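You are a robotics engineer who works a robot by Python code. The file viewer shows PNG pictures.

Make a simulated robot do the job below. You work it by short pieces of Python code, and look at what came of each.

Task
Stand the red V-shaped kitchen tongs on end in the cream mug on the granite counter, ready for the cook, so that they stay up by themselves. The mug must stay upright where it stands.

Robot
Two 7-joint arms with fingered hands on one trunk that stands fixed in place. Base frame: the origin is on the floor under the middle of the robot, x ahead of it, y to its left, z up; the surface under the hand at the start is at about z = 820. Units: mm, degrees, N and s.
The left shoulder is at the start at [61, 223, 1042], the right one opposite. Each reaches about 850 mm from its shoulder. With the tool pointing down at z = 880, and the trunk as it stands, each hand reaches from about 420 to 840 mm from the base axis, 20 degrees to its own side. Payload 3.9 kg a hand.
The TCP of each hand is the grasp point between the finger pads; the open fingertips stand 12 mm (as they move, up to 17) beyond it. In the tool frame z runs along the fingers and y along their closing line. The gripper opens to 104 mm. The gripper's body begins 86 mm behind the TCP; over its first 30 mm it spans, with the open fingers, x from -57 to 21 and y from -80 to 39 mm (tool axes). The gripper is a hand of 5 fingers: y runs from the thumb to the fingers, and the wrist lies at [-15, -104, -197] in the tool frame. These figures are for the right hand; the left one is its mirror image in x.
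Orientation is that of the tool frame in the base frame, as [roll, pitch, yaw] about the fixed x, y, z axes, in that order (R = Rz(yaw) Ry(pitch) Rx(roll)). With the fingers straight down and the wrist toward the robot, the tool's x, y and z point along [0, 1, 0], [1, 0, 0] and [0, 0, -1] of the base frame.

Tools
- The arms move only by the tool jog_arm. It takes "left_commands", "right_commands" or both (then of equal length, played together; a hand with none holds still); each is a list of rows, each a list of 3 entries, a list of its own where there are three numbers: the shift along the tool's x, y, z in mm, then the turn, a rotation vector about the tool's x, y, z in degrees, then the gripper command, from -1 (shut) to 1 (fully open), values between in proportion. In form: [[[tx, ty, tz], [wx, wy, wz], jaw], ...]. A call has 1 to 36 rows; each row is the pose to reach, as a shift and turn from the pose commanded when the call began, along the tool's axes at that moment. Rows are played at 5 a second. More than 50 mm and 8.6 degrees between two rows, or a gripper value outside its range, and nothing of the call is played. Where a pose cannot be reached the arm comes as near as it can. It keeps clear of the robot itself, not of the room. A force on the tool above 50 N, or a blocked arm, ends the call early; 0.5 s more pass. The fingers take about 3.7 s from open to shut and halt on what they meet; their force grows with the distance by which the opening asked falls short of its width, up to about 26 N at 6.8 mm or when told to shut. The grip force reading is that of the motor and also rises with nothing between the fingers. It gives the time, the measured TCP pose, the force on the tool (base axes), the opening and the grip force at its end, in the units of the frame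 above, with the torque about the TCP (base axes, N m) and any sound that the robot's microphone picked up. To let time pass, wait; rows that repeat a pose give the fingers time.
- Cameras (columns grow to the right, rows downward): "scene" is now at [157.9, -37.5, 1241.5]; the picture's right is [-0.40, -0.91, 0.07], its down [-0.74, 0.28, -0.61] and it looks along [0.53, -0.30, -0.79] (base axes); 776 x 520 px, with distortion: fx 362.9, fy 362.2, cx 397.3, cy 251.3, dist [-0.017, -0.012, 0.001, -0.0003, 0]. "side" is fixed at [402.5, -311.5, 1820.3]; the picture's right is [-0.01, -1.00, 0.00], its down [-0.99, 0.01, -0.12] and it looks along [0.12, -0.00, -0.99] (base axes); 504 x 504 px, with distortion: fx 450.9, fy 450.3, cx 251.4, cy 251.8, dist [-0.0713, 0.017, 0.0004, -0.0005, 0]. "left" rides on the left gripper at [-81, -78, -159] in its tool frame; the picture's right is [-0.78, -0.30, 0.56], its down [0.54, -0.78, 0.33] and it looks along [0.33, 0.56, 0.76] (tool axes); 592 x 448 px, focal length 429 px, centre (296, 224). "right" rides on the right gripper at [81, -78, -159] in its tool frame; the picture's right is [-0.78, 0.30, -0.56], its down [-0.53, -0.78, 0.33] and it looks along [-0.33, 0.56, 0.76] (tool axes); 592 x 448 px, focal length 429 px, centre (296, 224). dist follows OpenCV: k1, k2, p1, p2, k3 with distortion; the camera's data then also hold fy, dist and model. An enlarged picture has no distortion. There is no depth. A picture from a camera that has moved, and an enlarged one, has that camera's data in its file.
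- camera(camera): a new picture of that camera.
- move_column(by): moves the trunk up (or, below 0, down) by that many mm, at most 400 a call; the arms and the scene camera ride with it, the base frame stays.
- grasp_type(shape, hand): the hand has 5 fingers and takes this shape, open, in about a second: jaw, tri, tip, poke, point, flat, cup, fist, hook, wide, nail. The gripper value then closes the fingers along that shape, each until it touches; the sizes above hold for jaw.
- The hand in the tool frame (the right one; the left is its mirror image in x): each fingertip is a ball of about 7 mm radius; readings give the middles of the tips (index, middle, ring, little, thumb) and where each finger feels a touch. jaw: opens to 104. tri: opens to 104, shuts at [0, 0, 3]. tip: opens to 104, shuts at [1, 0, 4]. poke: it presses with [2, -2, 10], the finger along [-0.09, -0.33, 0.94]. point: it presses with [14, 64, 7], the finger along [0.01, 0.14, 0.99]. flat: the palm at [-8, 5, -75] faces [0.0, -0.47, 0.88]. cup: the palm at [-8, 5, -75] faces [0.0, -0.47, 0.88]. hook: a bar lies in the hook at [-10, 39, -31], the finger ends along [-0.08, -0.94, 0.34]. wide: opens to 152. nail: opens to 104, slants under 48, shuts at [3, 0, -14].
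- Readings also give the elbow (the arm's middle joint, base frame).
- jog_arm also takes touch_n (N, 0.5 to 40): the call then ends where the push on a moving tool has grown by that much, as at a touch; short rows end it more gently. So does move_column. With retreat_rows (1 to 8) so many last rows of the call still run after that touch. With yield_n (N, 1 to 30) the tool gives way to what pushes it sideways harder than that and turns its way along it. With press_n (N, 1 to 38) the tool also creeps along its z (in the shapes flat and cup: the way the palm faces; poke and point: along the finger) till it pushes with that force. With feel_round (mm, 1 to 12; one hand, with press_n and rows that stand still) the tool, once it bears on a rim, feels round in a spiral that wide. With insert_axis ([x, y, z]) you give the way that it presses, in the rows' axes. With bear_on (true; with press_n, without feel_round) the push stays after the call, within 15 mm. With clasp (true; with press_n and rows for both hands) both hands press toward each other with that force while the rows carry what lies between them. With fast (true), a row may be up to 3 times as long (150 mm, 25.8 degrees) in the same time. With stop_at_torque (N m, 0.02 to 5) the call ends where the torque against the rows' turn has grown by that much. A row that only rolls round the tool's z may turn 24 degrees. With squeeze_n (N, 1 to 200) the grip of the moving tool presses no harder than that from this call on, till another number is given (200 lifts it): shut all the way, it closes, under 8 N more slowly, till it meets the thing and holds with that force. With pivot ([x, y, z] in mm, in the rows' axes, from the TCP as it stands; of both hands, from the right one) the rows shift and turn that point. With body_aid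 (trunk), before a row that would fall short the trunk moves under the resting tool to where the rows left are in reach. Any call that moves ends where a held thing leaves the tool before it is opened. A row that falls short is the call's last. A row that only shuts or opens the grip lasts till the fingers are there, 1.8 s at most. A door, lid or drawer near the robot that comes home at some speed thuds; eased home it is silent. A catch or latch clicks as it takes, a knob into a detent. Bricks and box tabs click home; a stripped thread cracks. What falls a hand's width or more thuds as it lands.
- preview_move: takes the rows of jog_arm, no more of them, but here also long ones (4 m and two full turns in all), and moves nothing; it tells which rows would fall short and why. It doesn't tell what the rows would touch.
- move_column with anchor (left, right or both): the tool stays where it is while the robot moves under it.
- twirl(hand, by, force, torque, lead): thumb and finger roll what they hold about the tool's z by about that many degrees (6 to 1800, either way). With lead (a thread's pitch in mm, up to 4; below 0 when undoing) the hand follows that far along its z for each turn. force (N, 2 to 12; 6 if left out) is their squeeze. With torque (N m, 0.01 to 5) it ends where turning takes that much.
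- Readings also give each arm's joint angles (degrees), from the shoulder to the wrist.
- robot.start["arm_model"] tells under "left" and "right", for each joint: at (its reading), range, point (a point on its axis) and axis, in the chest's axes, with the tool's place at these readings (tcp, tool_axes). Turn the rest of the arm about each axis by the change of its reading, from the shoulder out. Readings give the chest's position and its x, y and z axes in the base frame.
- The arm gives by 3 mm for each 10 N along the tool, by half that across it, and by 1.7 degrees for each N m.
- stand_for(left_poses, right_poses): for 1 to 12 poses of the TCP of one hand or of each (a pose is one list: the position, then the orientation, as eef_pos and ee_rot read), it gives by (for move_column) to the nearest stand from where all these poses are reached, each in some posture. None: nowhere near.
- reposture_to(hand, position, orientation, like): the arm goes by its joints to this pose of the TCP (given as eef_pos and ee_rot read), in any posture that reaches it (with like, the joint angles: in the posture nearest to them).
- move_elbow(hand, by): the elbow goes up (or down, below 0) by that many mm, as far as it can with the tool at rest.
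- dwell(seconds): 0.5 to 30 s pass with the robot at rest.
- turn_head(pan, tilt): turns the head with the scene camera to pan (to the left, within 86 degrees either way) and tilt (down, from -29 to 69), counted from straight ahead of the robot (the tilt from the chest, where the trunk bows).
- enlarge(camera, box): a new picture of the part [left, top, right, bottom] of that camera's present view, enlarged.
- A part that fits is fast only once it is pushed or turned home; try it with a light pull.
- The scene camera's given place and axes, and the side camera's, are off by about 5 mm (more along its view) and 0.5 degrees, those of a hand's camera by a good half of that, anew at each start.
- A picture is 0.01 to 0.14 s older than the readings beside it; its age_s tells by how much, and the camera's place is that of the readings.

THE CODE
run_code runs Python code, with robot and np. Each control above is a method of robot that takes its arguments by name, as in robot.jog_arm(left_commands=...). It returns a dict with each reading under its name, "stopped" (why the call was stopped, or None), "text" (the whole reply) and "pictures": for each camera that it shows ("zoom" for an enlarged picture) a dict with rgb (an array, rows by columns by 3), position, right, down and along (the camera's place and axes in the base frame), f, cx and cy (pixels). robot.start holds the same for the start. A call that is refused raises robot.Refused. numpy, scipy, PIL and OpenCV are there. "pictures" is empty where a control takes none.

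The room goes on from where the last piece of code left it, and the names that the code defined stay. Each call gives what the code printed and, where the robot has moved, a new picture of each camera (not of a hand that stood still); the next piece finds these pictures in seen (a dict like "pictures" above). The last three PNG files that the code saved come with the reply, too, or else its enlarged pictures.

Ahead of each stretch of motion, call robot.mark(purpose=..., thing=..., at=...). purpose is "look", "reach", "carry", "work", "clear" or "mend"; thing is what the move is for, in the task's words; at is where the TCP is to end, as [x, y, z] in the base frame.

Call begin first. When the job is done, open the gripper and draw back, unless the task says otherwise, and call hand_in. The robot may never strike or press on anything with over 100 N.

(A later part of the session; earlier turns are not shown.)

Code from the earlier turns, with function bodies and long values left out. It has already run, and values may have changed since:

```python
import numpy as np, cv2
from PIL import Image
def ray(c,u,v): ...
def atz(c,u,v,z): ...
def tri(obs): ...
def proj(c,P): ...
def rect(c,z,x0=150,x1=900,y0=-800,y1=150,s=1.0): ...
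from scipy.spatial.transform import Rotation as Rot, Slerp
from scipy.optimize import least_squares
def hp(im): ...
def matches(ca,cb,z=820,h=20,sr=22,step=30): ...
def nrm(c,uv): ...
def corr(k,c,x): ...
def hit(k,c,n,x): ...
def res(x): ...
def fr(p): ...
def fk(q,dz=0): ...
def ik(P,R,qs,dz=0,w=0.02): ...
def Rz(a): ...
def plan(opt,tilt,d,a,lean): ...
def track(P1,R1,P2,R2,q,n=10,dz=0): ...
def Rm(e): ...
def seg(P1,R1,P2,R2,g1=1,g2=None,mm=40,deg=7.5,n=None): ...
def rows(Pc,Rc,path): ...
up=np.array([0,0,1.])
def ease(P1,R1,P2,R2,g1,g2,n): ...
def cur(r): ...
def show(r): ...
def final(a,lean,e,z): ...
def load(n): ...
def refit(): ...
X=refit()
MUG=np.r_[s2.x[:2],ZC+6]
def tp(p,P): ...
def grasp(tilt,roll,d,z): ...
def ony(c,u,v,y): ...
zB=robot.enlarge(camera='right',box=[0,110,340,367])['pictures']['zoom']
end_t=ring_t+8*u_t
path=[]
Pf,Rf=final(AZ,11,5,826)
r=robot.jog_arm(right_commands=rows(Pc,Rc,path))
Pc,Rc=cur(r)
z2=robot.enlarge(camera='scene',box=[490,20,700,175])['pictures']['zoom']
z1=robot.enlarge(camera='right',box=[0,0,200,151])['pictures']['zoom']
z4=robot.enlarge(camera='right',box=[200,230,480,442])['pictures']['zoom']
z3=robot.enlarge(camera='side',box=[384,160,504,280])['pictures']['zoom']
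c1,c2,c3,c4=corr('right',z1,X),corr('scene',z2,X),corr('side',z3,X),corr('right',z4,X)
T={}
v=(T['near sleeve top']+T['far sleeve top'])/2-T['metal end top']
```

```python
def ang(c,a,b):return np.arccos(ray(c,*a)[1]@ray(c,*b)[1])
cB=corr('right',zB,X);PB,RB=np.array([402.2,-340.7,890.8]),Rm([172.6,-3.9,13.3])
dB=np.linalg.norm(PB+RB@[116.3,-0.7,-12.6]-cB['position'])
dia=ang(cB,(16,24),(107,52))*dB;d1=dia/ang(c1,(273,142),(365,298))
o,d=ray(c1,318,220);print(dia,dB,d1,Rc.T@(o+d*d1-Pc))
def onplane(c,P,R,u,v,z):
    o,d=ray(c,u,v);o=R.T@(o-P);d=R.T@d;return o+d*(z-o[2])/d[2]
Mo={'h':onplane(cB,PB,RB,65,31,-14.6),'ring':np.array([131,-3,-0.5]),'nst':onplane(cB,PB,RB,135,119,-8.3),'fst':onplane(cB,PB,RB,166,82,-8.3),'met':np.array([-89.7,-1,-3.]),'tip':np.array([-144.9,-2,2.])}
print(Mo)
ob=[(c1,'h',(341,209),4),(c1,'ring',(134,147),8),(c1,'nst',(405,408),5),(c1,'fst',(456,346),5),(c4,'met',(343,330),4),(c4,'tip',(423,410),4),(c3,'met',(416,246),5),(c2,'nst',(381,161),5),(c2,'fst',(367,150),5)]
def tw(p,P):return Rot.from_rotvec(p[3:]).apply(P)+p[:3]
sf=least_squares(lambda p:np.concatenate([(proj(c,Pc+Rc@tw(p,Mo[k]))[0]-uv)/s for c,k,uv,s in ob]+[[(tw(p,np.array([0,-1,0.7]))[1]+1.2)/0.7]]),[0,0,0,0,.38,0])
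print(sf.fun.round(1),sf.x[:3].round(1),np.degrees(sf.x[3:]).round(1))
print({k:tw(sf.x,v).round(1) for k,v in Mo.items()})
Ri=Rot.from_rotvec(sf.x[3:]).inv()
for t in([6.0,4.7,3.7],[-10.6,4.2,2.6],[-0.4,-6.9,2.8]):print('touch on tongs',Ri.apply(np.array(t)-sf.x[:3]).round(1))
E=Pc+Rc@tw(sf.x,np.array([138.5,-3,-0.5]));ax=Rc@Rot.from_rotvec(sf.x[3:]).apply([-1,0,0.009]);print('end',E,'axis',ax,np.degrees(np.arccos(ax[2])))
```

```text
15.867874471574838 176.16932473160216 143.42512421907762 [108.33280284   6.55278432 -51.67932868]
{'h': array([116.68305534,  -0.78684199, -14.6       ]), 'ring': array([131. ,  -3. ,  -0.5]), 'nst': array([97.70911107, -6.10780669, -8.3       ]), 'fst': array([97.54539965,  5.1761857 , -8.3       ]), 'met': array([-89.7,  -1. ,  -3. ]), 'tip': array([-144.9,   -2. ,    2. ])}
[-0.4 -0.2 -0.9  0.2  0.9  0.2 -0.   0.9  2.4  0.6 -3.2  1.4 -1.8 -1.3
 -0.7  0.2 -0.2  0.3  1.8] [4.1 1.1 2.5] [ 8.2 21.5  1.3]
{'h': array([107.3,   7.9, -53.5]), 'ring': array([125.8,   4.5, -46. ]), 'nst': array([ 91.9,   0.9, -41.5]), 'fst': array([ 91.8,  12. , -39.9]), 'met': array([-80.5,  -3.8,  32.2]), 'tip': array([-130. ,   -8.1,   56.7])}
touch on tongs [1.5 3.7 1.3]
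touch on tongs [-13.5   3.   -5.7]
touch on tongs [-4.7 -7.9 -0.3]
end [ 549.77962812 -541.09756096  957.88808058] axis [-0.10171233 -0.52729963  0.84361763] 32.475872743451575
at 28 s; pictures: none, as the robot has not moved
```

```python
Rs_=Rot.from_rotvec(sf.x[3:])
u_t=Rs_.apply([1,0,-0.009]);u_t/=np.linalg.norm(u_t);n_t=Rs_.apply([0,0,1.]);n_t-=u_t*(u_t@n_t);n_t/=np.linalg.norm(n_t)
end_t=tw(sf.x,np.array([138.5,-3,-0.5]))
AZ=-101;LEAN=15;G=2.7/52-1
Pa,Ra=final(AZ,LEAN,0,906);Pf,Rf=final(AZ,LEAN,-2,826)
print('final',Pf,'cam',Pf+Rf@[81,-78,-159],'wrist',Pf+Rf@[-15,-104,-197],'turn',np.degrees(Rot.from_matrix(Ra@Rc.T).magnitude()))
n=10;ts=np.linspace(0,1,n+1)[1:];ts=0.2*ts+0.8*(3*ts**2-2*ts**3);sl=Slerp([0,1],Rot.from_matrix([Rc,Ra]))
A0=Pc+Rc@end_t;A3=Pa+Ra@end_t;A1=A0+[-6,-30,-3];A2=A3+[0,0,38]
path=[]
for t in ts:
    R=sl(min(t*1.1,1)).as_matrix();path.append(((1-t)**3*A0+3*t*(1-t)**2*A1+3*t*t*(1-t)*A2+t**3*A3-R@end_t,R,G))
print([(P+R@end_t).round() for P,R,g in path])
pv=robot.preview_move(right_commands=rows(Pc,Rc,path+seg(Pa,Ra,Pf,Rf,G)));print(pv['text'])
if pv['text'].startswith('every row'):
    robot.mark(purpose='carry',thing='red V-shaped kitchen tongs',at=Pf.round().tolist())
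    r=robot.jog_arm(right_commands=rows(Pc,Rc,path));show(r)
    Pc,Rc=cur(r);print('end',Pc+Rc@end_t)
    z1=robot.enlarge(camera='right',box=[0,0,200,151])['pictures']['zoom']
    z4=robot.enlarge(camera='right',box=[200,230,480,442])['pictures']['zoom']
    z2=robot.enlarge(camera='scene',box=[490,20,700,175])['pictures']['zoom']
```

```text
final [ 534.86291041 -620.11591384  963.72875685] cam [ 462.80462606 -468.53550673  864.95131086] wrist [ 440.32693533 -417.99692777  955.92716181] turn 17.71268838549735
[array([ 549., -545.,  957.]), array([ 548., -552.,  956.]), array([ 546., -560.,  954.]), array([ 544., -569.,  951.]), array([ 542., -577.,  945.]), array([ 541., -583.,  937.]), array([ 540., -587.,  928.]), array([ 539., -589.,  919.]), array([ 539., -590.,  911.]), array([ 539., -590.,  906.])]
every row is in reach
right fingertips at the last pose, as now bent (base frame): [[545.0, -627.0, 959.0], [545.0, -625.0, 976.0], [547.0, -619.0, 992.0], [547.0, -605.0, 1005.0], [522.0, -624.0, 965.0]]
clock: 30.5
right_eef_pos: [536.0, -622.5, 1044.6]
right_ee_rot: [-5.2, 82.8, -97.8]
right_wrist_force: [-0.1, 0.3, -0.4]
right_moment: [0.0, 0.02, 0.05]
right_finger_gap: 5.6
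right_grip_force: 10.2
right_shape: jaw
right_fingertips: [[6.0, 10.3, 3.6], [-10.6, 9.2, 3.4], [-27.8, 8.7, -0.9], [-43.7, 9.5, -12.2], [0.1, -12.3, 1.9]]
right_touch: [[6.7, 5.2, 4.1], [-9.9, 4.3, 3.1], -, -, [0.5, -7.2, 3.0]]
right_joint angles: [-23.1, 130.7, 4.8, 102.6, 16.1, -78.5, 34.6]
right_elbow: [194.1, -470.1, 1212.9]
right joints allow a turn about the tool's z of: [70.0, -140.0] 
stopped: None
end [ 540.74847854 -590.89659046  906.77516659]
at 31 s; pictures: scene, right, side, 069_zoom.png, 070_zoom.png, 071_zoom.png
```

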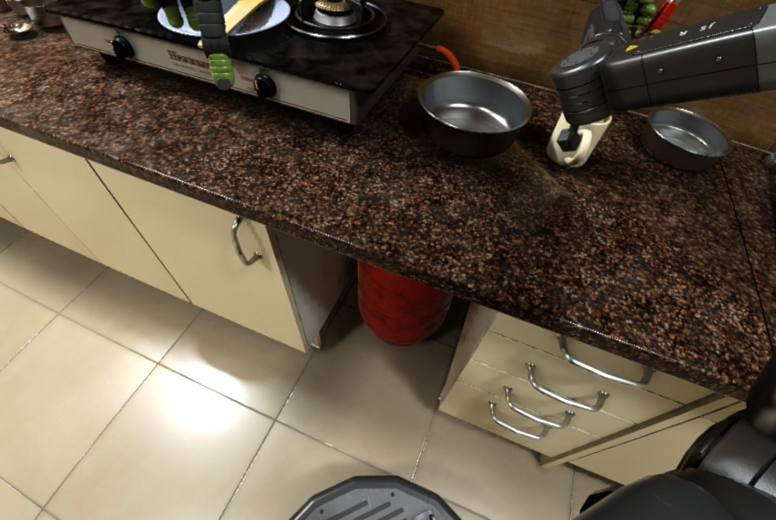

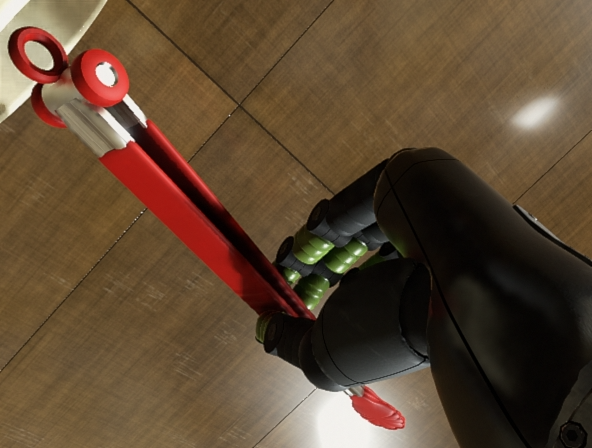

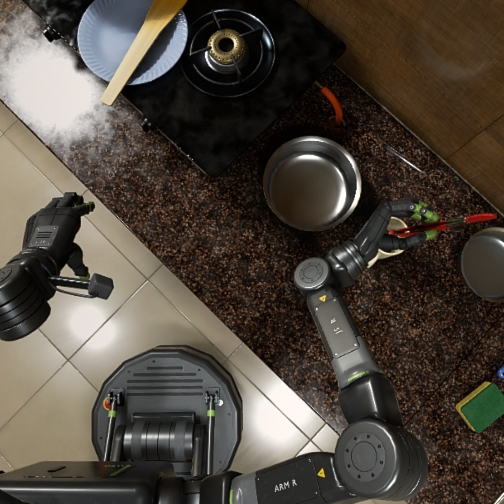

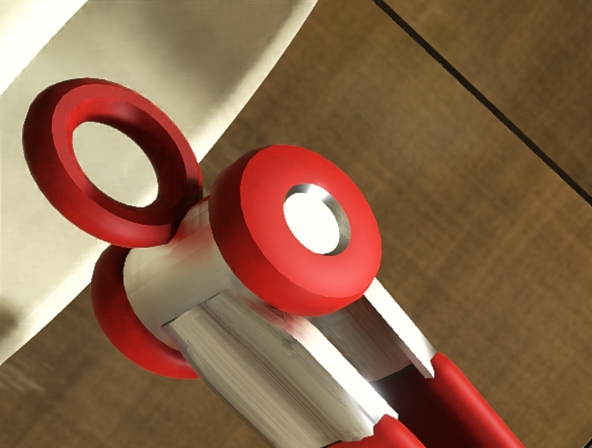

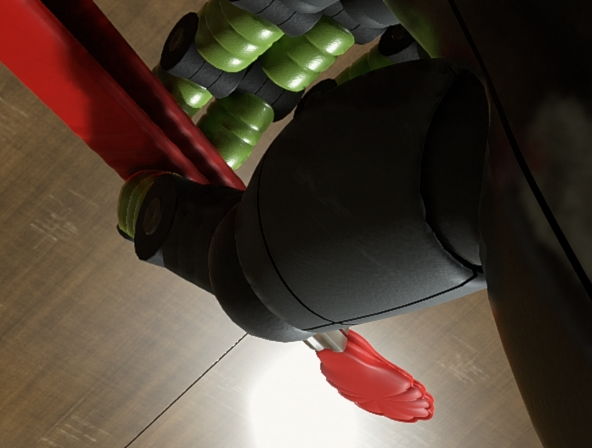

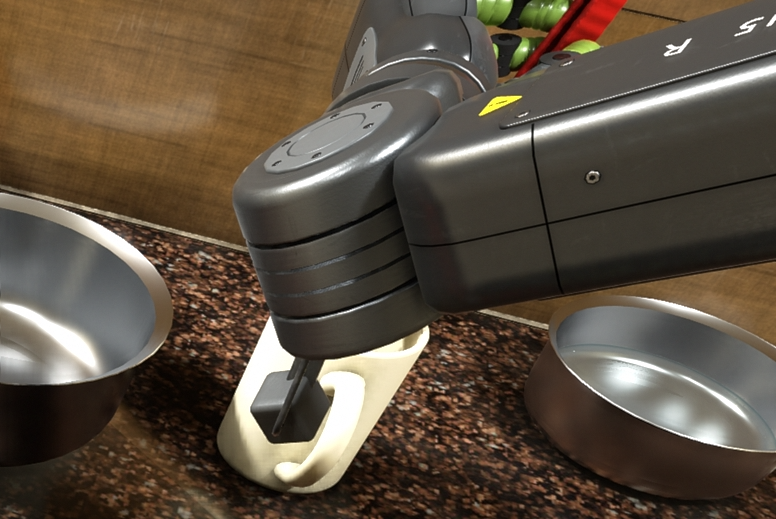

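```python
z3=robot.enlarge(camera='side',box=[364,160,504,300])['pictures']['zoom']
c1,c2,c3,c4=corr('right',z1,X),corr('scene',z2,X),corr('side',z3,X),corr('right',z4,X)
cs=corr('side',seen['side'],X)
ob=[(c1,'h',(318,219),4),(c1,'ring',(114,163),8),(c1,'nst',(387,416),5),(c1,'fst',(439,353),5),(c4,'met',(348,330),4),(c4,'tip',(433,412),4),(cs,'tip',(496,216),1.5)]
sf=least_squares(lambda p:np.concatenate([(proj(c,Pc+Rc@tw(p,Mo[k]))[0]-uv)/s for c,k,uv,s in ob]+[[(tw(p,np.array([0,-1,0.7]))[1]+1.2)/0.7]]),sf.x)
print(sf.fun.round(1),sf.x[:3].round(1),np.degrees(sf.x[3:]).round(1))
end_t=tw(sf.x,np.array([138.5,-3,-0.5]));E=Pc+Rc@end_t;ax=Rc@Rot.from_rotvec(sf.x[3:]).apply([-1,0,0.009]);print('end',E,'axis',ax,np.degrees(np.arccos(ax[2])))
print('far rim outer',[atz(c1,u,v,914.4).round(1) for u,v in[(317,0),(260,88),(205,160),(85,286),(0,362)]])
print('radii',[np.linalg.norm(atz(c1,u,v,914.4)[:2]-MUG[:2]).round(1) for u,v in[(317,0),(260,88),(205,160),(85,286),(0,362),(0,95),(85,0)]])
im=cv2.copyMakeBorder(z1['rgb'],250,250,250,100,cv2.BORDER_CONSTANT)
th=np.linspace(0,2*np.pi,120)
for rad in(36,40):
    uv=proj(c1,np.c_[MUG[0]+rad*np.cos(th),MUG[1]+rad*np.sin(th),np.full(120,914.4)])+250
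    cv2.polylines(im,[uv.astype(np.int32)],True,(0,255,255),1)
Image.fromarray(im).save('rim.png');Image.fromarray(z3['rgb']).save('side.png')
print('lens px',proj(c2,c1['position']),'mm/px',((c1['position']-c2['position'])@c2['along'])/c2['f'],'20 lower',proj(c2,c1['position']-up*20))
```

```text
[-0.3 -0.1 -0.5  0.1  0.7 -0.2 -0.1  0.8  2.2  0.5 -3.6  1.  -2.8 -1.3
  1.2] [2.8 0.7 1.9] [ 7.3 19.9  1.5]
end [ 540.27812197 -593.81102201  907.1171109 ] axis [-0.04888571 -0.22512523  0.97314429] 13.308609242123598
far rim outer [array([ 579.3, -601.4,  914.4]), array([ 574.8, -615.7,  914.4]), array([ 567.4, -625. ,  914.4]), array([ 546.2, -631.3,  914.4]), array([ 531. , -629.7,  914.4])]
radii [np.float64(41.7), np.float64(43.9), np.float64(44.9), np.float64(41.8), np.float64(40.5), np.float64(35.4), np.float64(35.6)]
lens px [[297.39547595 394.67725953]] mm/px 0.45300500644458874 20 lower [[277.81241176 431.58939803]]
at 31 s; pictures: rim.png, side.png
```

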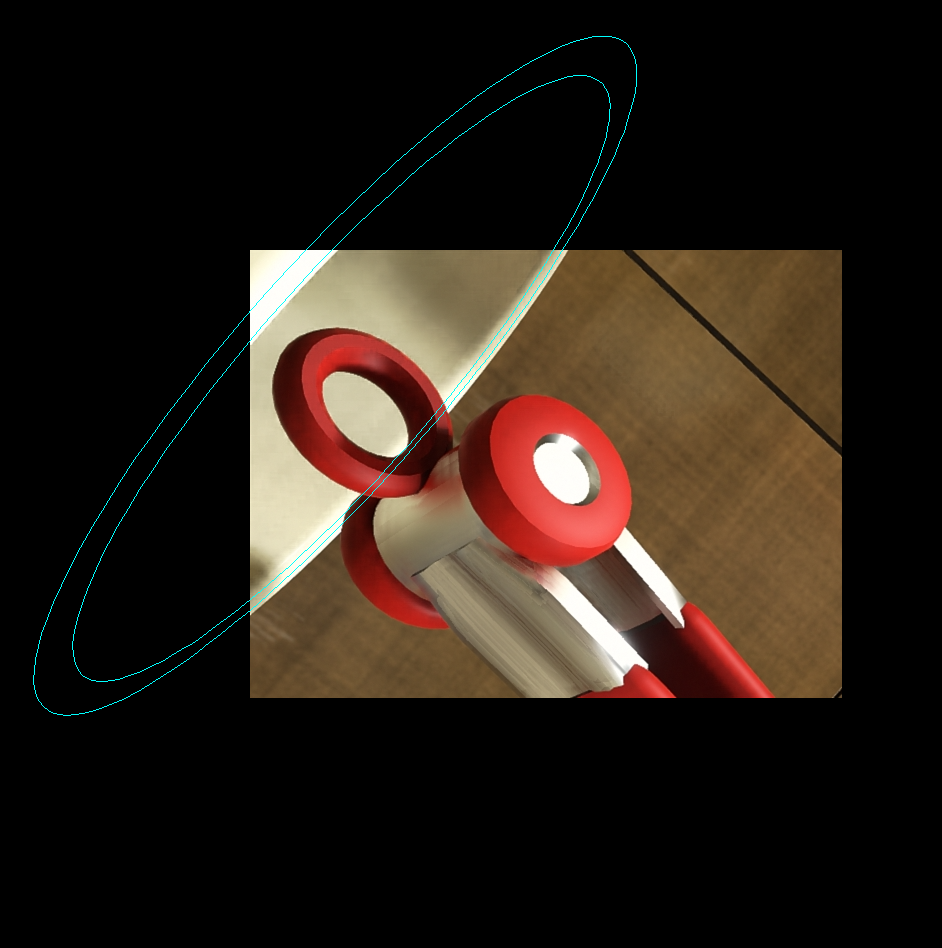

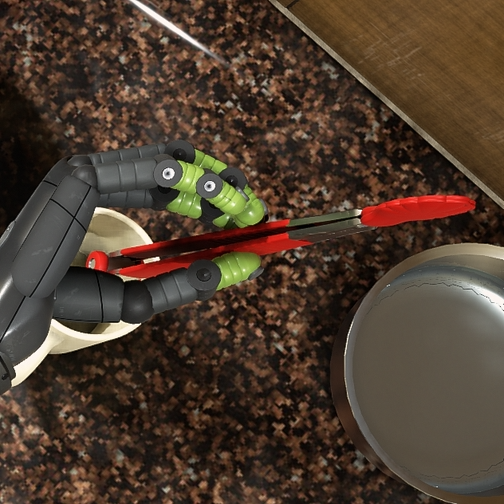

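```python
dP=np.array([539.0,-590.5,822.])-E
robot.mark(purpose='carry',thing='red V-shaped kitchen tongs',at=(Pc+dP+up*4).round().tolist())
r=robot.jog_arm(right_commands=rows(Pc,Rc,seg(Pc,Rc,Pc+dP,Rc,G,n=18)),touch_n=3);show(r)
Pc,Rc=cur(r);print('end',Pc+Rc@end_t)
z2=robot.enlarge(camera='scene',box=[470,0,740,220])['pictures']['zoom']
z3=robot.enlarge(camera='side',box=[350,165,490,305])['pictures']['zoom']
```

```text
clock: 35.0
right_eef_pos: [533.8, -620.4, 963.2]
right_ee_rot: [-5.2, 82.8, -97.8]
right_wrist_force: [-0.1, 0.3, 1.4]
right_moment: [0.01, -0.05, 0.01]
right_finger_gap: 6.8
right_grip_force: 15.3
right_shape: jaw
right_fingertips: [[6.3, 9.4, 4.2], [-10.0, 8.9, 3.6], [-27.8, 8.7, -0.9], [-43.7, 9.5, -12.2], [0.1, -12.3, 1.9]]
right_touch: [[5.6, 5.1, 4.0], [-10.0, 3.8, 3.3], -, -, [0.8, -7.3, 3.4]]
right_joint angles: [-37.2, 130.4, 7.4, 101.1, 11.8, -84.0, 44.0]
right_elbow: [232.8, -471.9, 1174.1]
right joints allow a turn about the tool's z of: [60.0, -130.0]
stopped in row 18 (right hand): the force on the tool changed by as much as was asked; the commanded pose now lies on the row's line, as far along as the tool got 
stopped: stopped in row 18 (right hand): the force on the tool changed by as much as was asked; the commanded pose now lies on the row's line, as far along as the tool got
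end [ 538.07812197 -591.71102201  825.7171109 ]
at 35 s; pictures: scene, right, side, 075_zoom.png, 076_zoom.png
```

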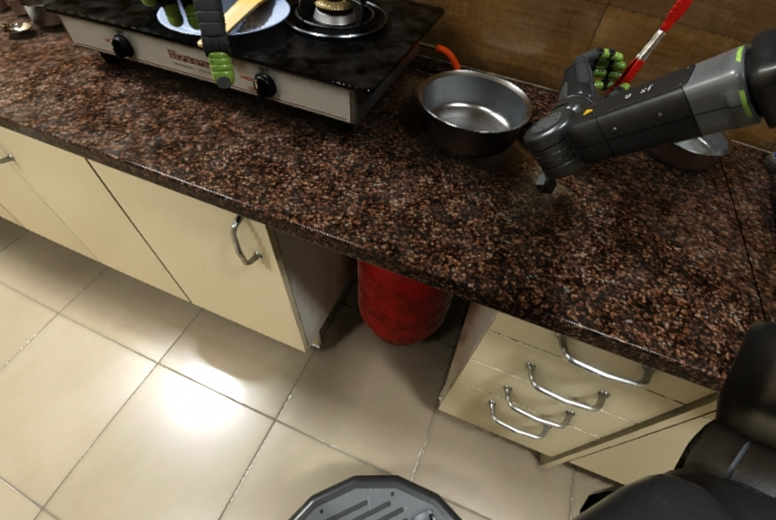

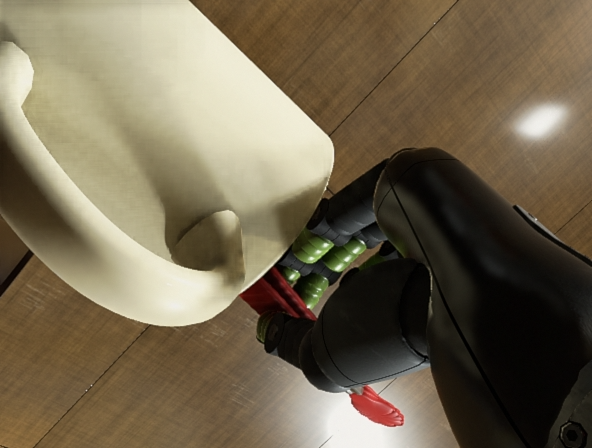

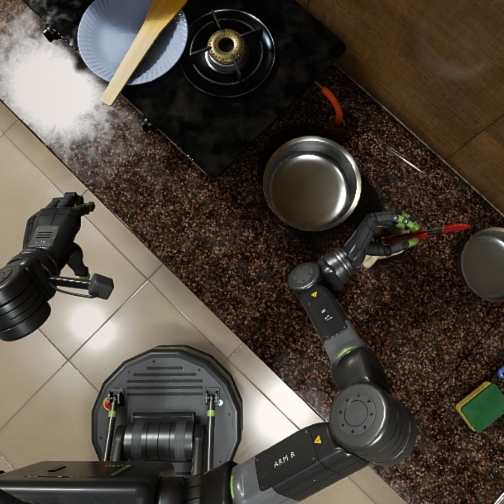

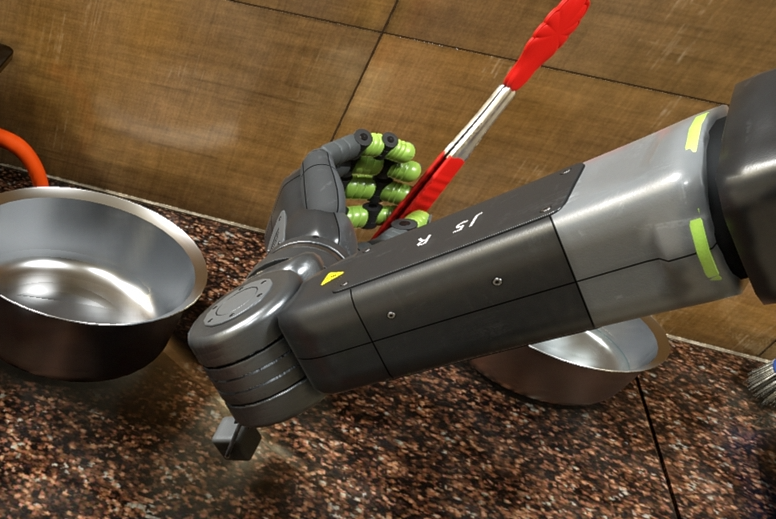

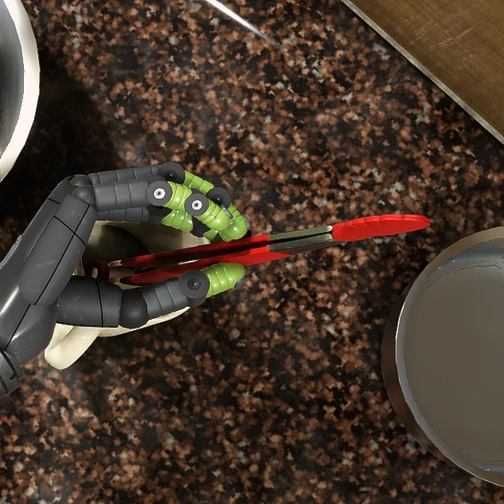

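```python
Pout=Pc+np.array([-25,135,85.])
robot.mark(purpose='clear',thing='red V-shaped kitchen tongs',at=Pout.round().tolist())
r=robot.jog_arm(right_commands=[[[0,0,0],[0,0,0],g/52-1] for g in(8,13,18,23,28,33,38,44,52,64,78)]);show(r)
z2=robot.enlarge(camera='scene',box=[470,0,740,220])['pictures']['zoom']
z3=robot.enlarge(camera='side',box=[350,165,490,305])['pictures']['zoom']
```

```text
clock: 38.9
right_eef_pos: [533.5, -620.4, 963.1]
right_ee_rot: [-6.1, 82.8, -98.7]
right_wrist_force: [-0.4, 0.0, 0.8]
right_mean force: [-0.07, -0.16, -0.37]
right_moment: [-0.01, 0.0, -0.03]
right_finger_gap: 74.2
right_grip_force: 0.0
right_shape: jaw
right_fingertips: [[6.1, 46.0, 4.1], [-11.2, 46.5, 3.7], [-28.0, 46.6, -0.3], [-41.8, 46.8, -13.7], [0.4, -46.3, 2.4]]
right_joint angles: [-37.2, 130.4, 7.3, 101.1, 11.7, -84.1, 44.0]
right_elbow: [232.8, -471.9, 1174.1]
right joints allow a turn about the tool's z of: [60.0, -130.0] 
stopped: None
at 39 s; pictures: scene, right, side, 079_zoom.png, 080_zoom.png
```

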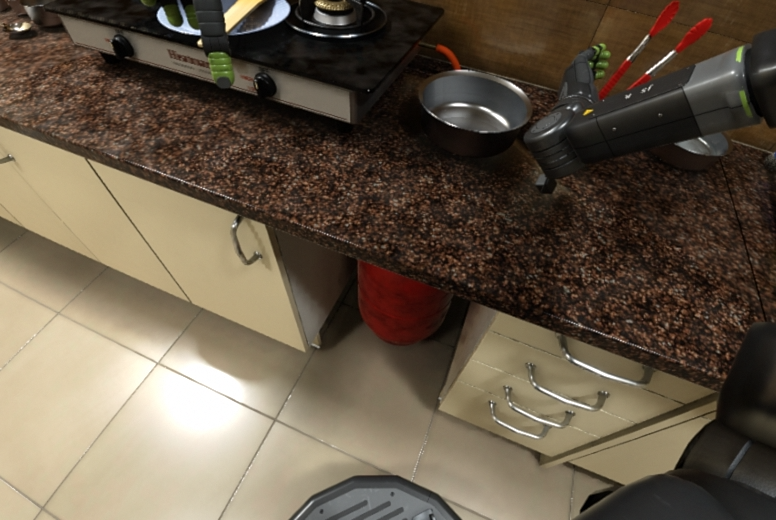

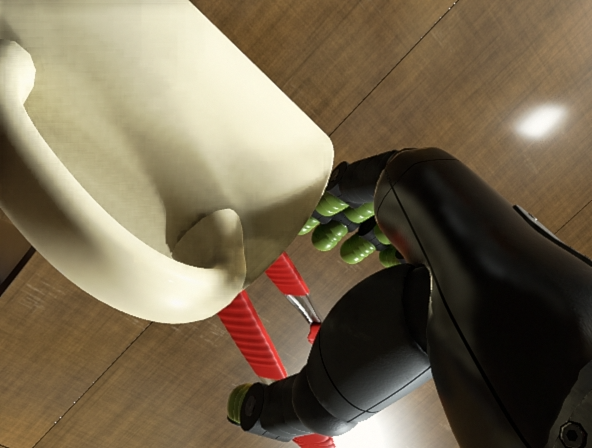

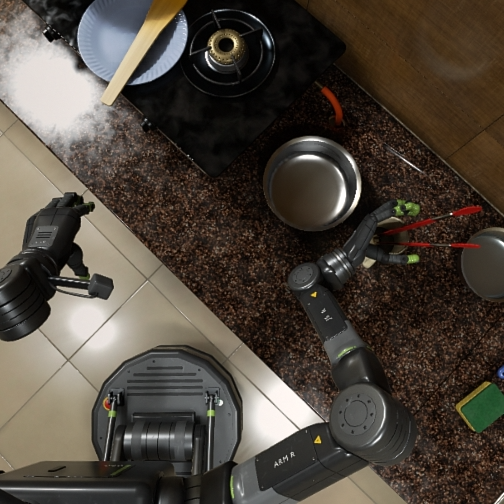

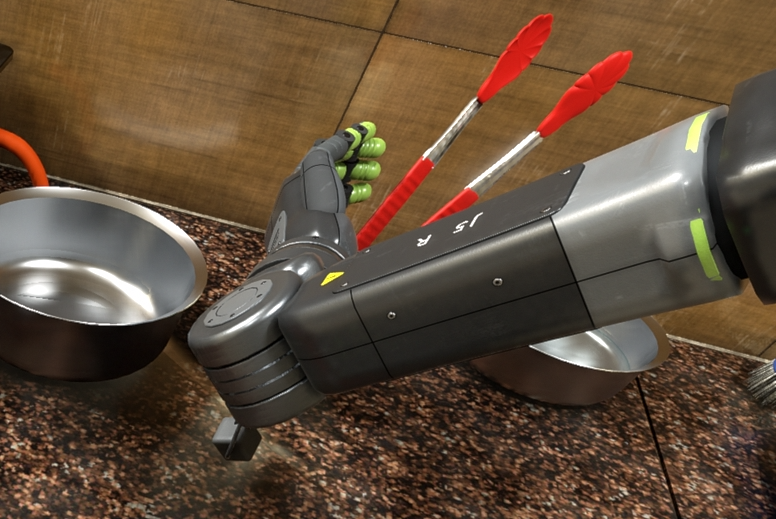

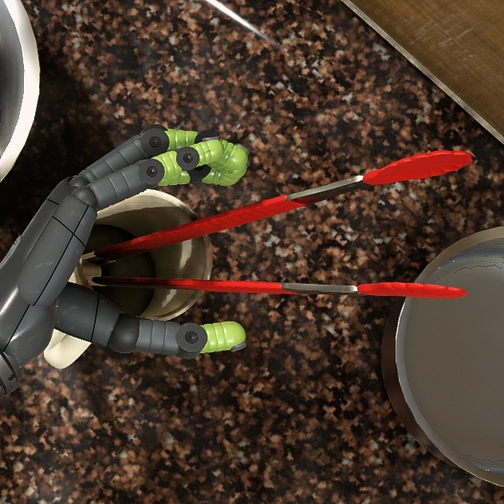

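```python
Pc,Rc=cur(r)
ts=np.linspace(0,1,10)[1:];ts=0.3*ts+0.7*(3*ts**2-2*ts**3);B=Pc+[10,65,30]
path=[((1-t)**2*Pc+2*t*(1-t)*B+t*t*Pout,Rc,1) for t in ts]
pv=robot.preview_move(right_commands=rows(Pc,Rc,path));print(pv['text'])
if pv['text'].startswith('every row'):
    r=robot.jog_arm(right_commands=rows(Pc,Rc,path));show(r)
    a=robot.enlarge(camera='side',box=[350,165,490,305])['pictures']['zoom']
    robot.dwell(seconds=3)
    b=robot.enlarge(camera='side',box=[350,165,490,305])['pictures']['zoom']
    c=robot.enlarge(camera='scene',box=[490,0,760,185])['pictures']['zoom']
```

```text
every row is in reach
right fingertips at the last pose, as now bent (base frame): [[554.0, -492.0, 1041.0], [554.0, -490.0, 1058.0], [556.0, -484.0, 1075.0], [557.0, -469.0, 1087.0], [462.0, -485.0, 1048.0]]
clock: 41.1
right_eef_pos: [508.1, -488.0, 1048.2]
right_ee_rot: [-7.4, 83.0, -99.8]
right_wrist_force: [0.0, 0.4, 0.8]
right_moment: [-0.01, -0.04, 0.02]
right_finger_gap: 97.5
right_grip_force: 0.1
right_shape: jaw
right_fingertips: [[5.8, 57.6, 3.4], [-10.3, 58.5, 4.4], [-28.5, 59.8, -0.7], [-42.9, 53.9, -18.0], [0.3, -58.9, 2.0]]
right_joint angles: [-27.6, 136.5, 20.8, 119.0, 25.6, -101.1, 32.5]
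right_elbow: [225.4, -445.0, 1222.7]
right joints allow a turn about the tool's z of: [30.0, -110.0] 
stopped: None
at 47 s; pictures: scene, right, side, 084_zoom.png, 086_zoom.png, 087_zoom.png
```

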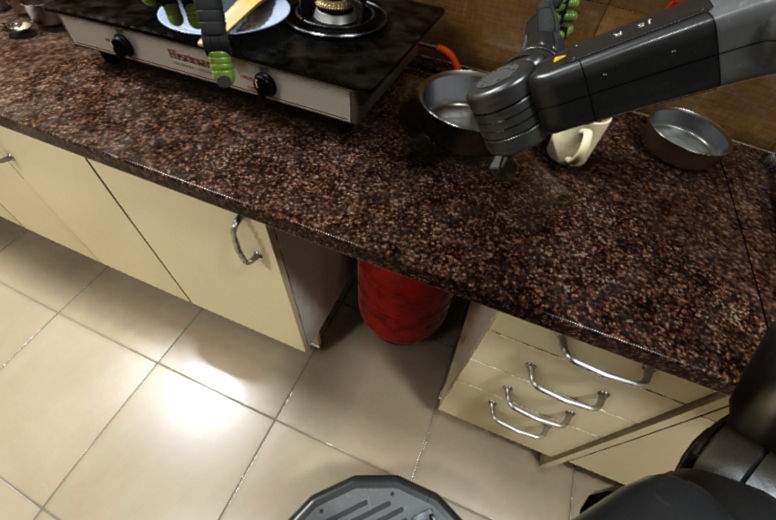

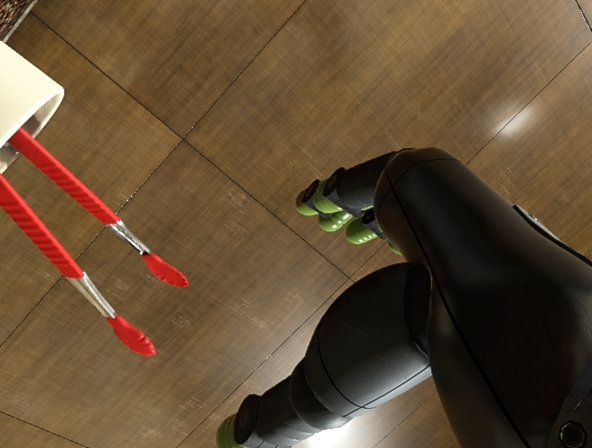

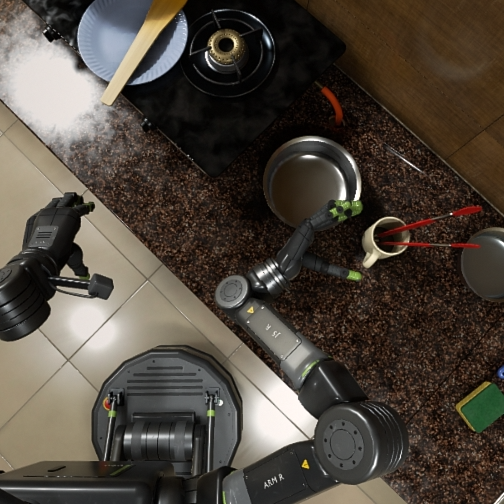

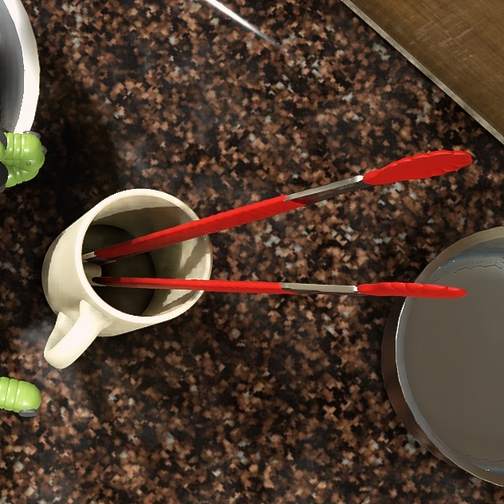

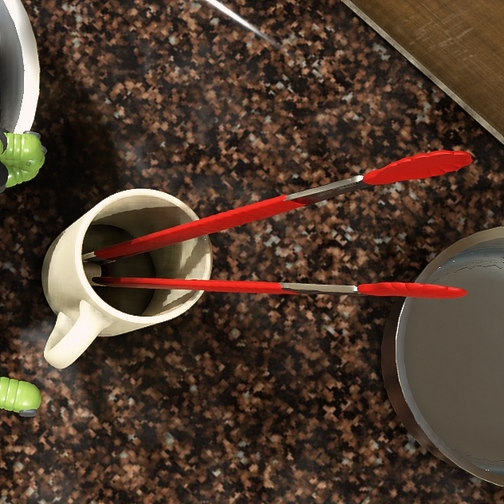

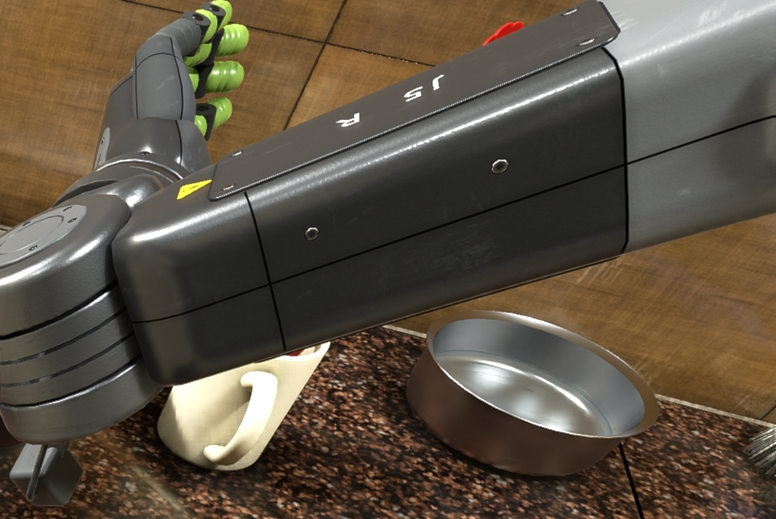

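```python
cb_=corr('side',b,X);cr=corr('right',seen['right'],X)
t1=tri([(cb_,473,158),(cr,187,285)]);t2=tri([(cb_,467,293),(cr,155,354)]);print(t1,t2)
m1=tri([(cb_,284,196),(cr,119,217)]);m2=tri([(cb_,282,285),(cr,84,273)]);print(m1,m2)
v=(t1[0]+t2[0])/2-[538,-591.7,826];print('lean',np.degrees(np.arccos(v[2]/np.linalg.norm(v))),np.linalg.norm(v))
print('mug rim centre',atz(cb_,143.5,258,914.4),'start',MUG)
```

```text
(array([ 562.3, -698.7, 1076.2]), [3.8, 3.8]) (array([ 496.3, -690.4, 1078.2]), [3.0, 3.0])
(array([ 560.1, -644.2,  986.5]), [1.1, 1.1]) (array([ 511.6, -639.3,  988.8]), [1.0, 1.0])
lean 22.337609765172168 271.579182744186
mug rim centre [ 537.81439398 -589.97462961  914.4       ] start [ 539.16211766 -590.04968712  826.35790886]
at 47 s; pictures: none, as the robot has not moved
```

Request:
hand_in()

```text
Handed in.
```

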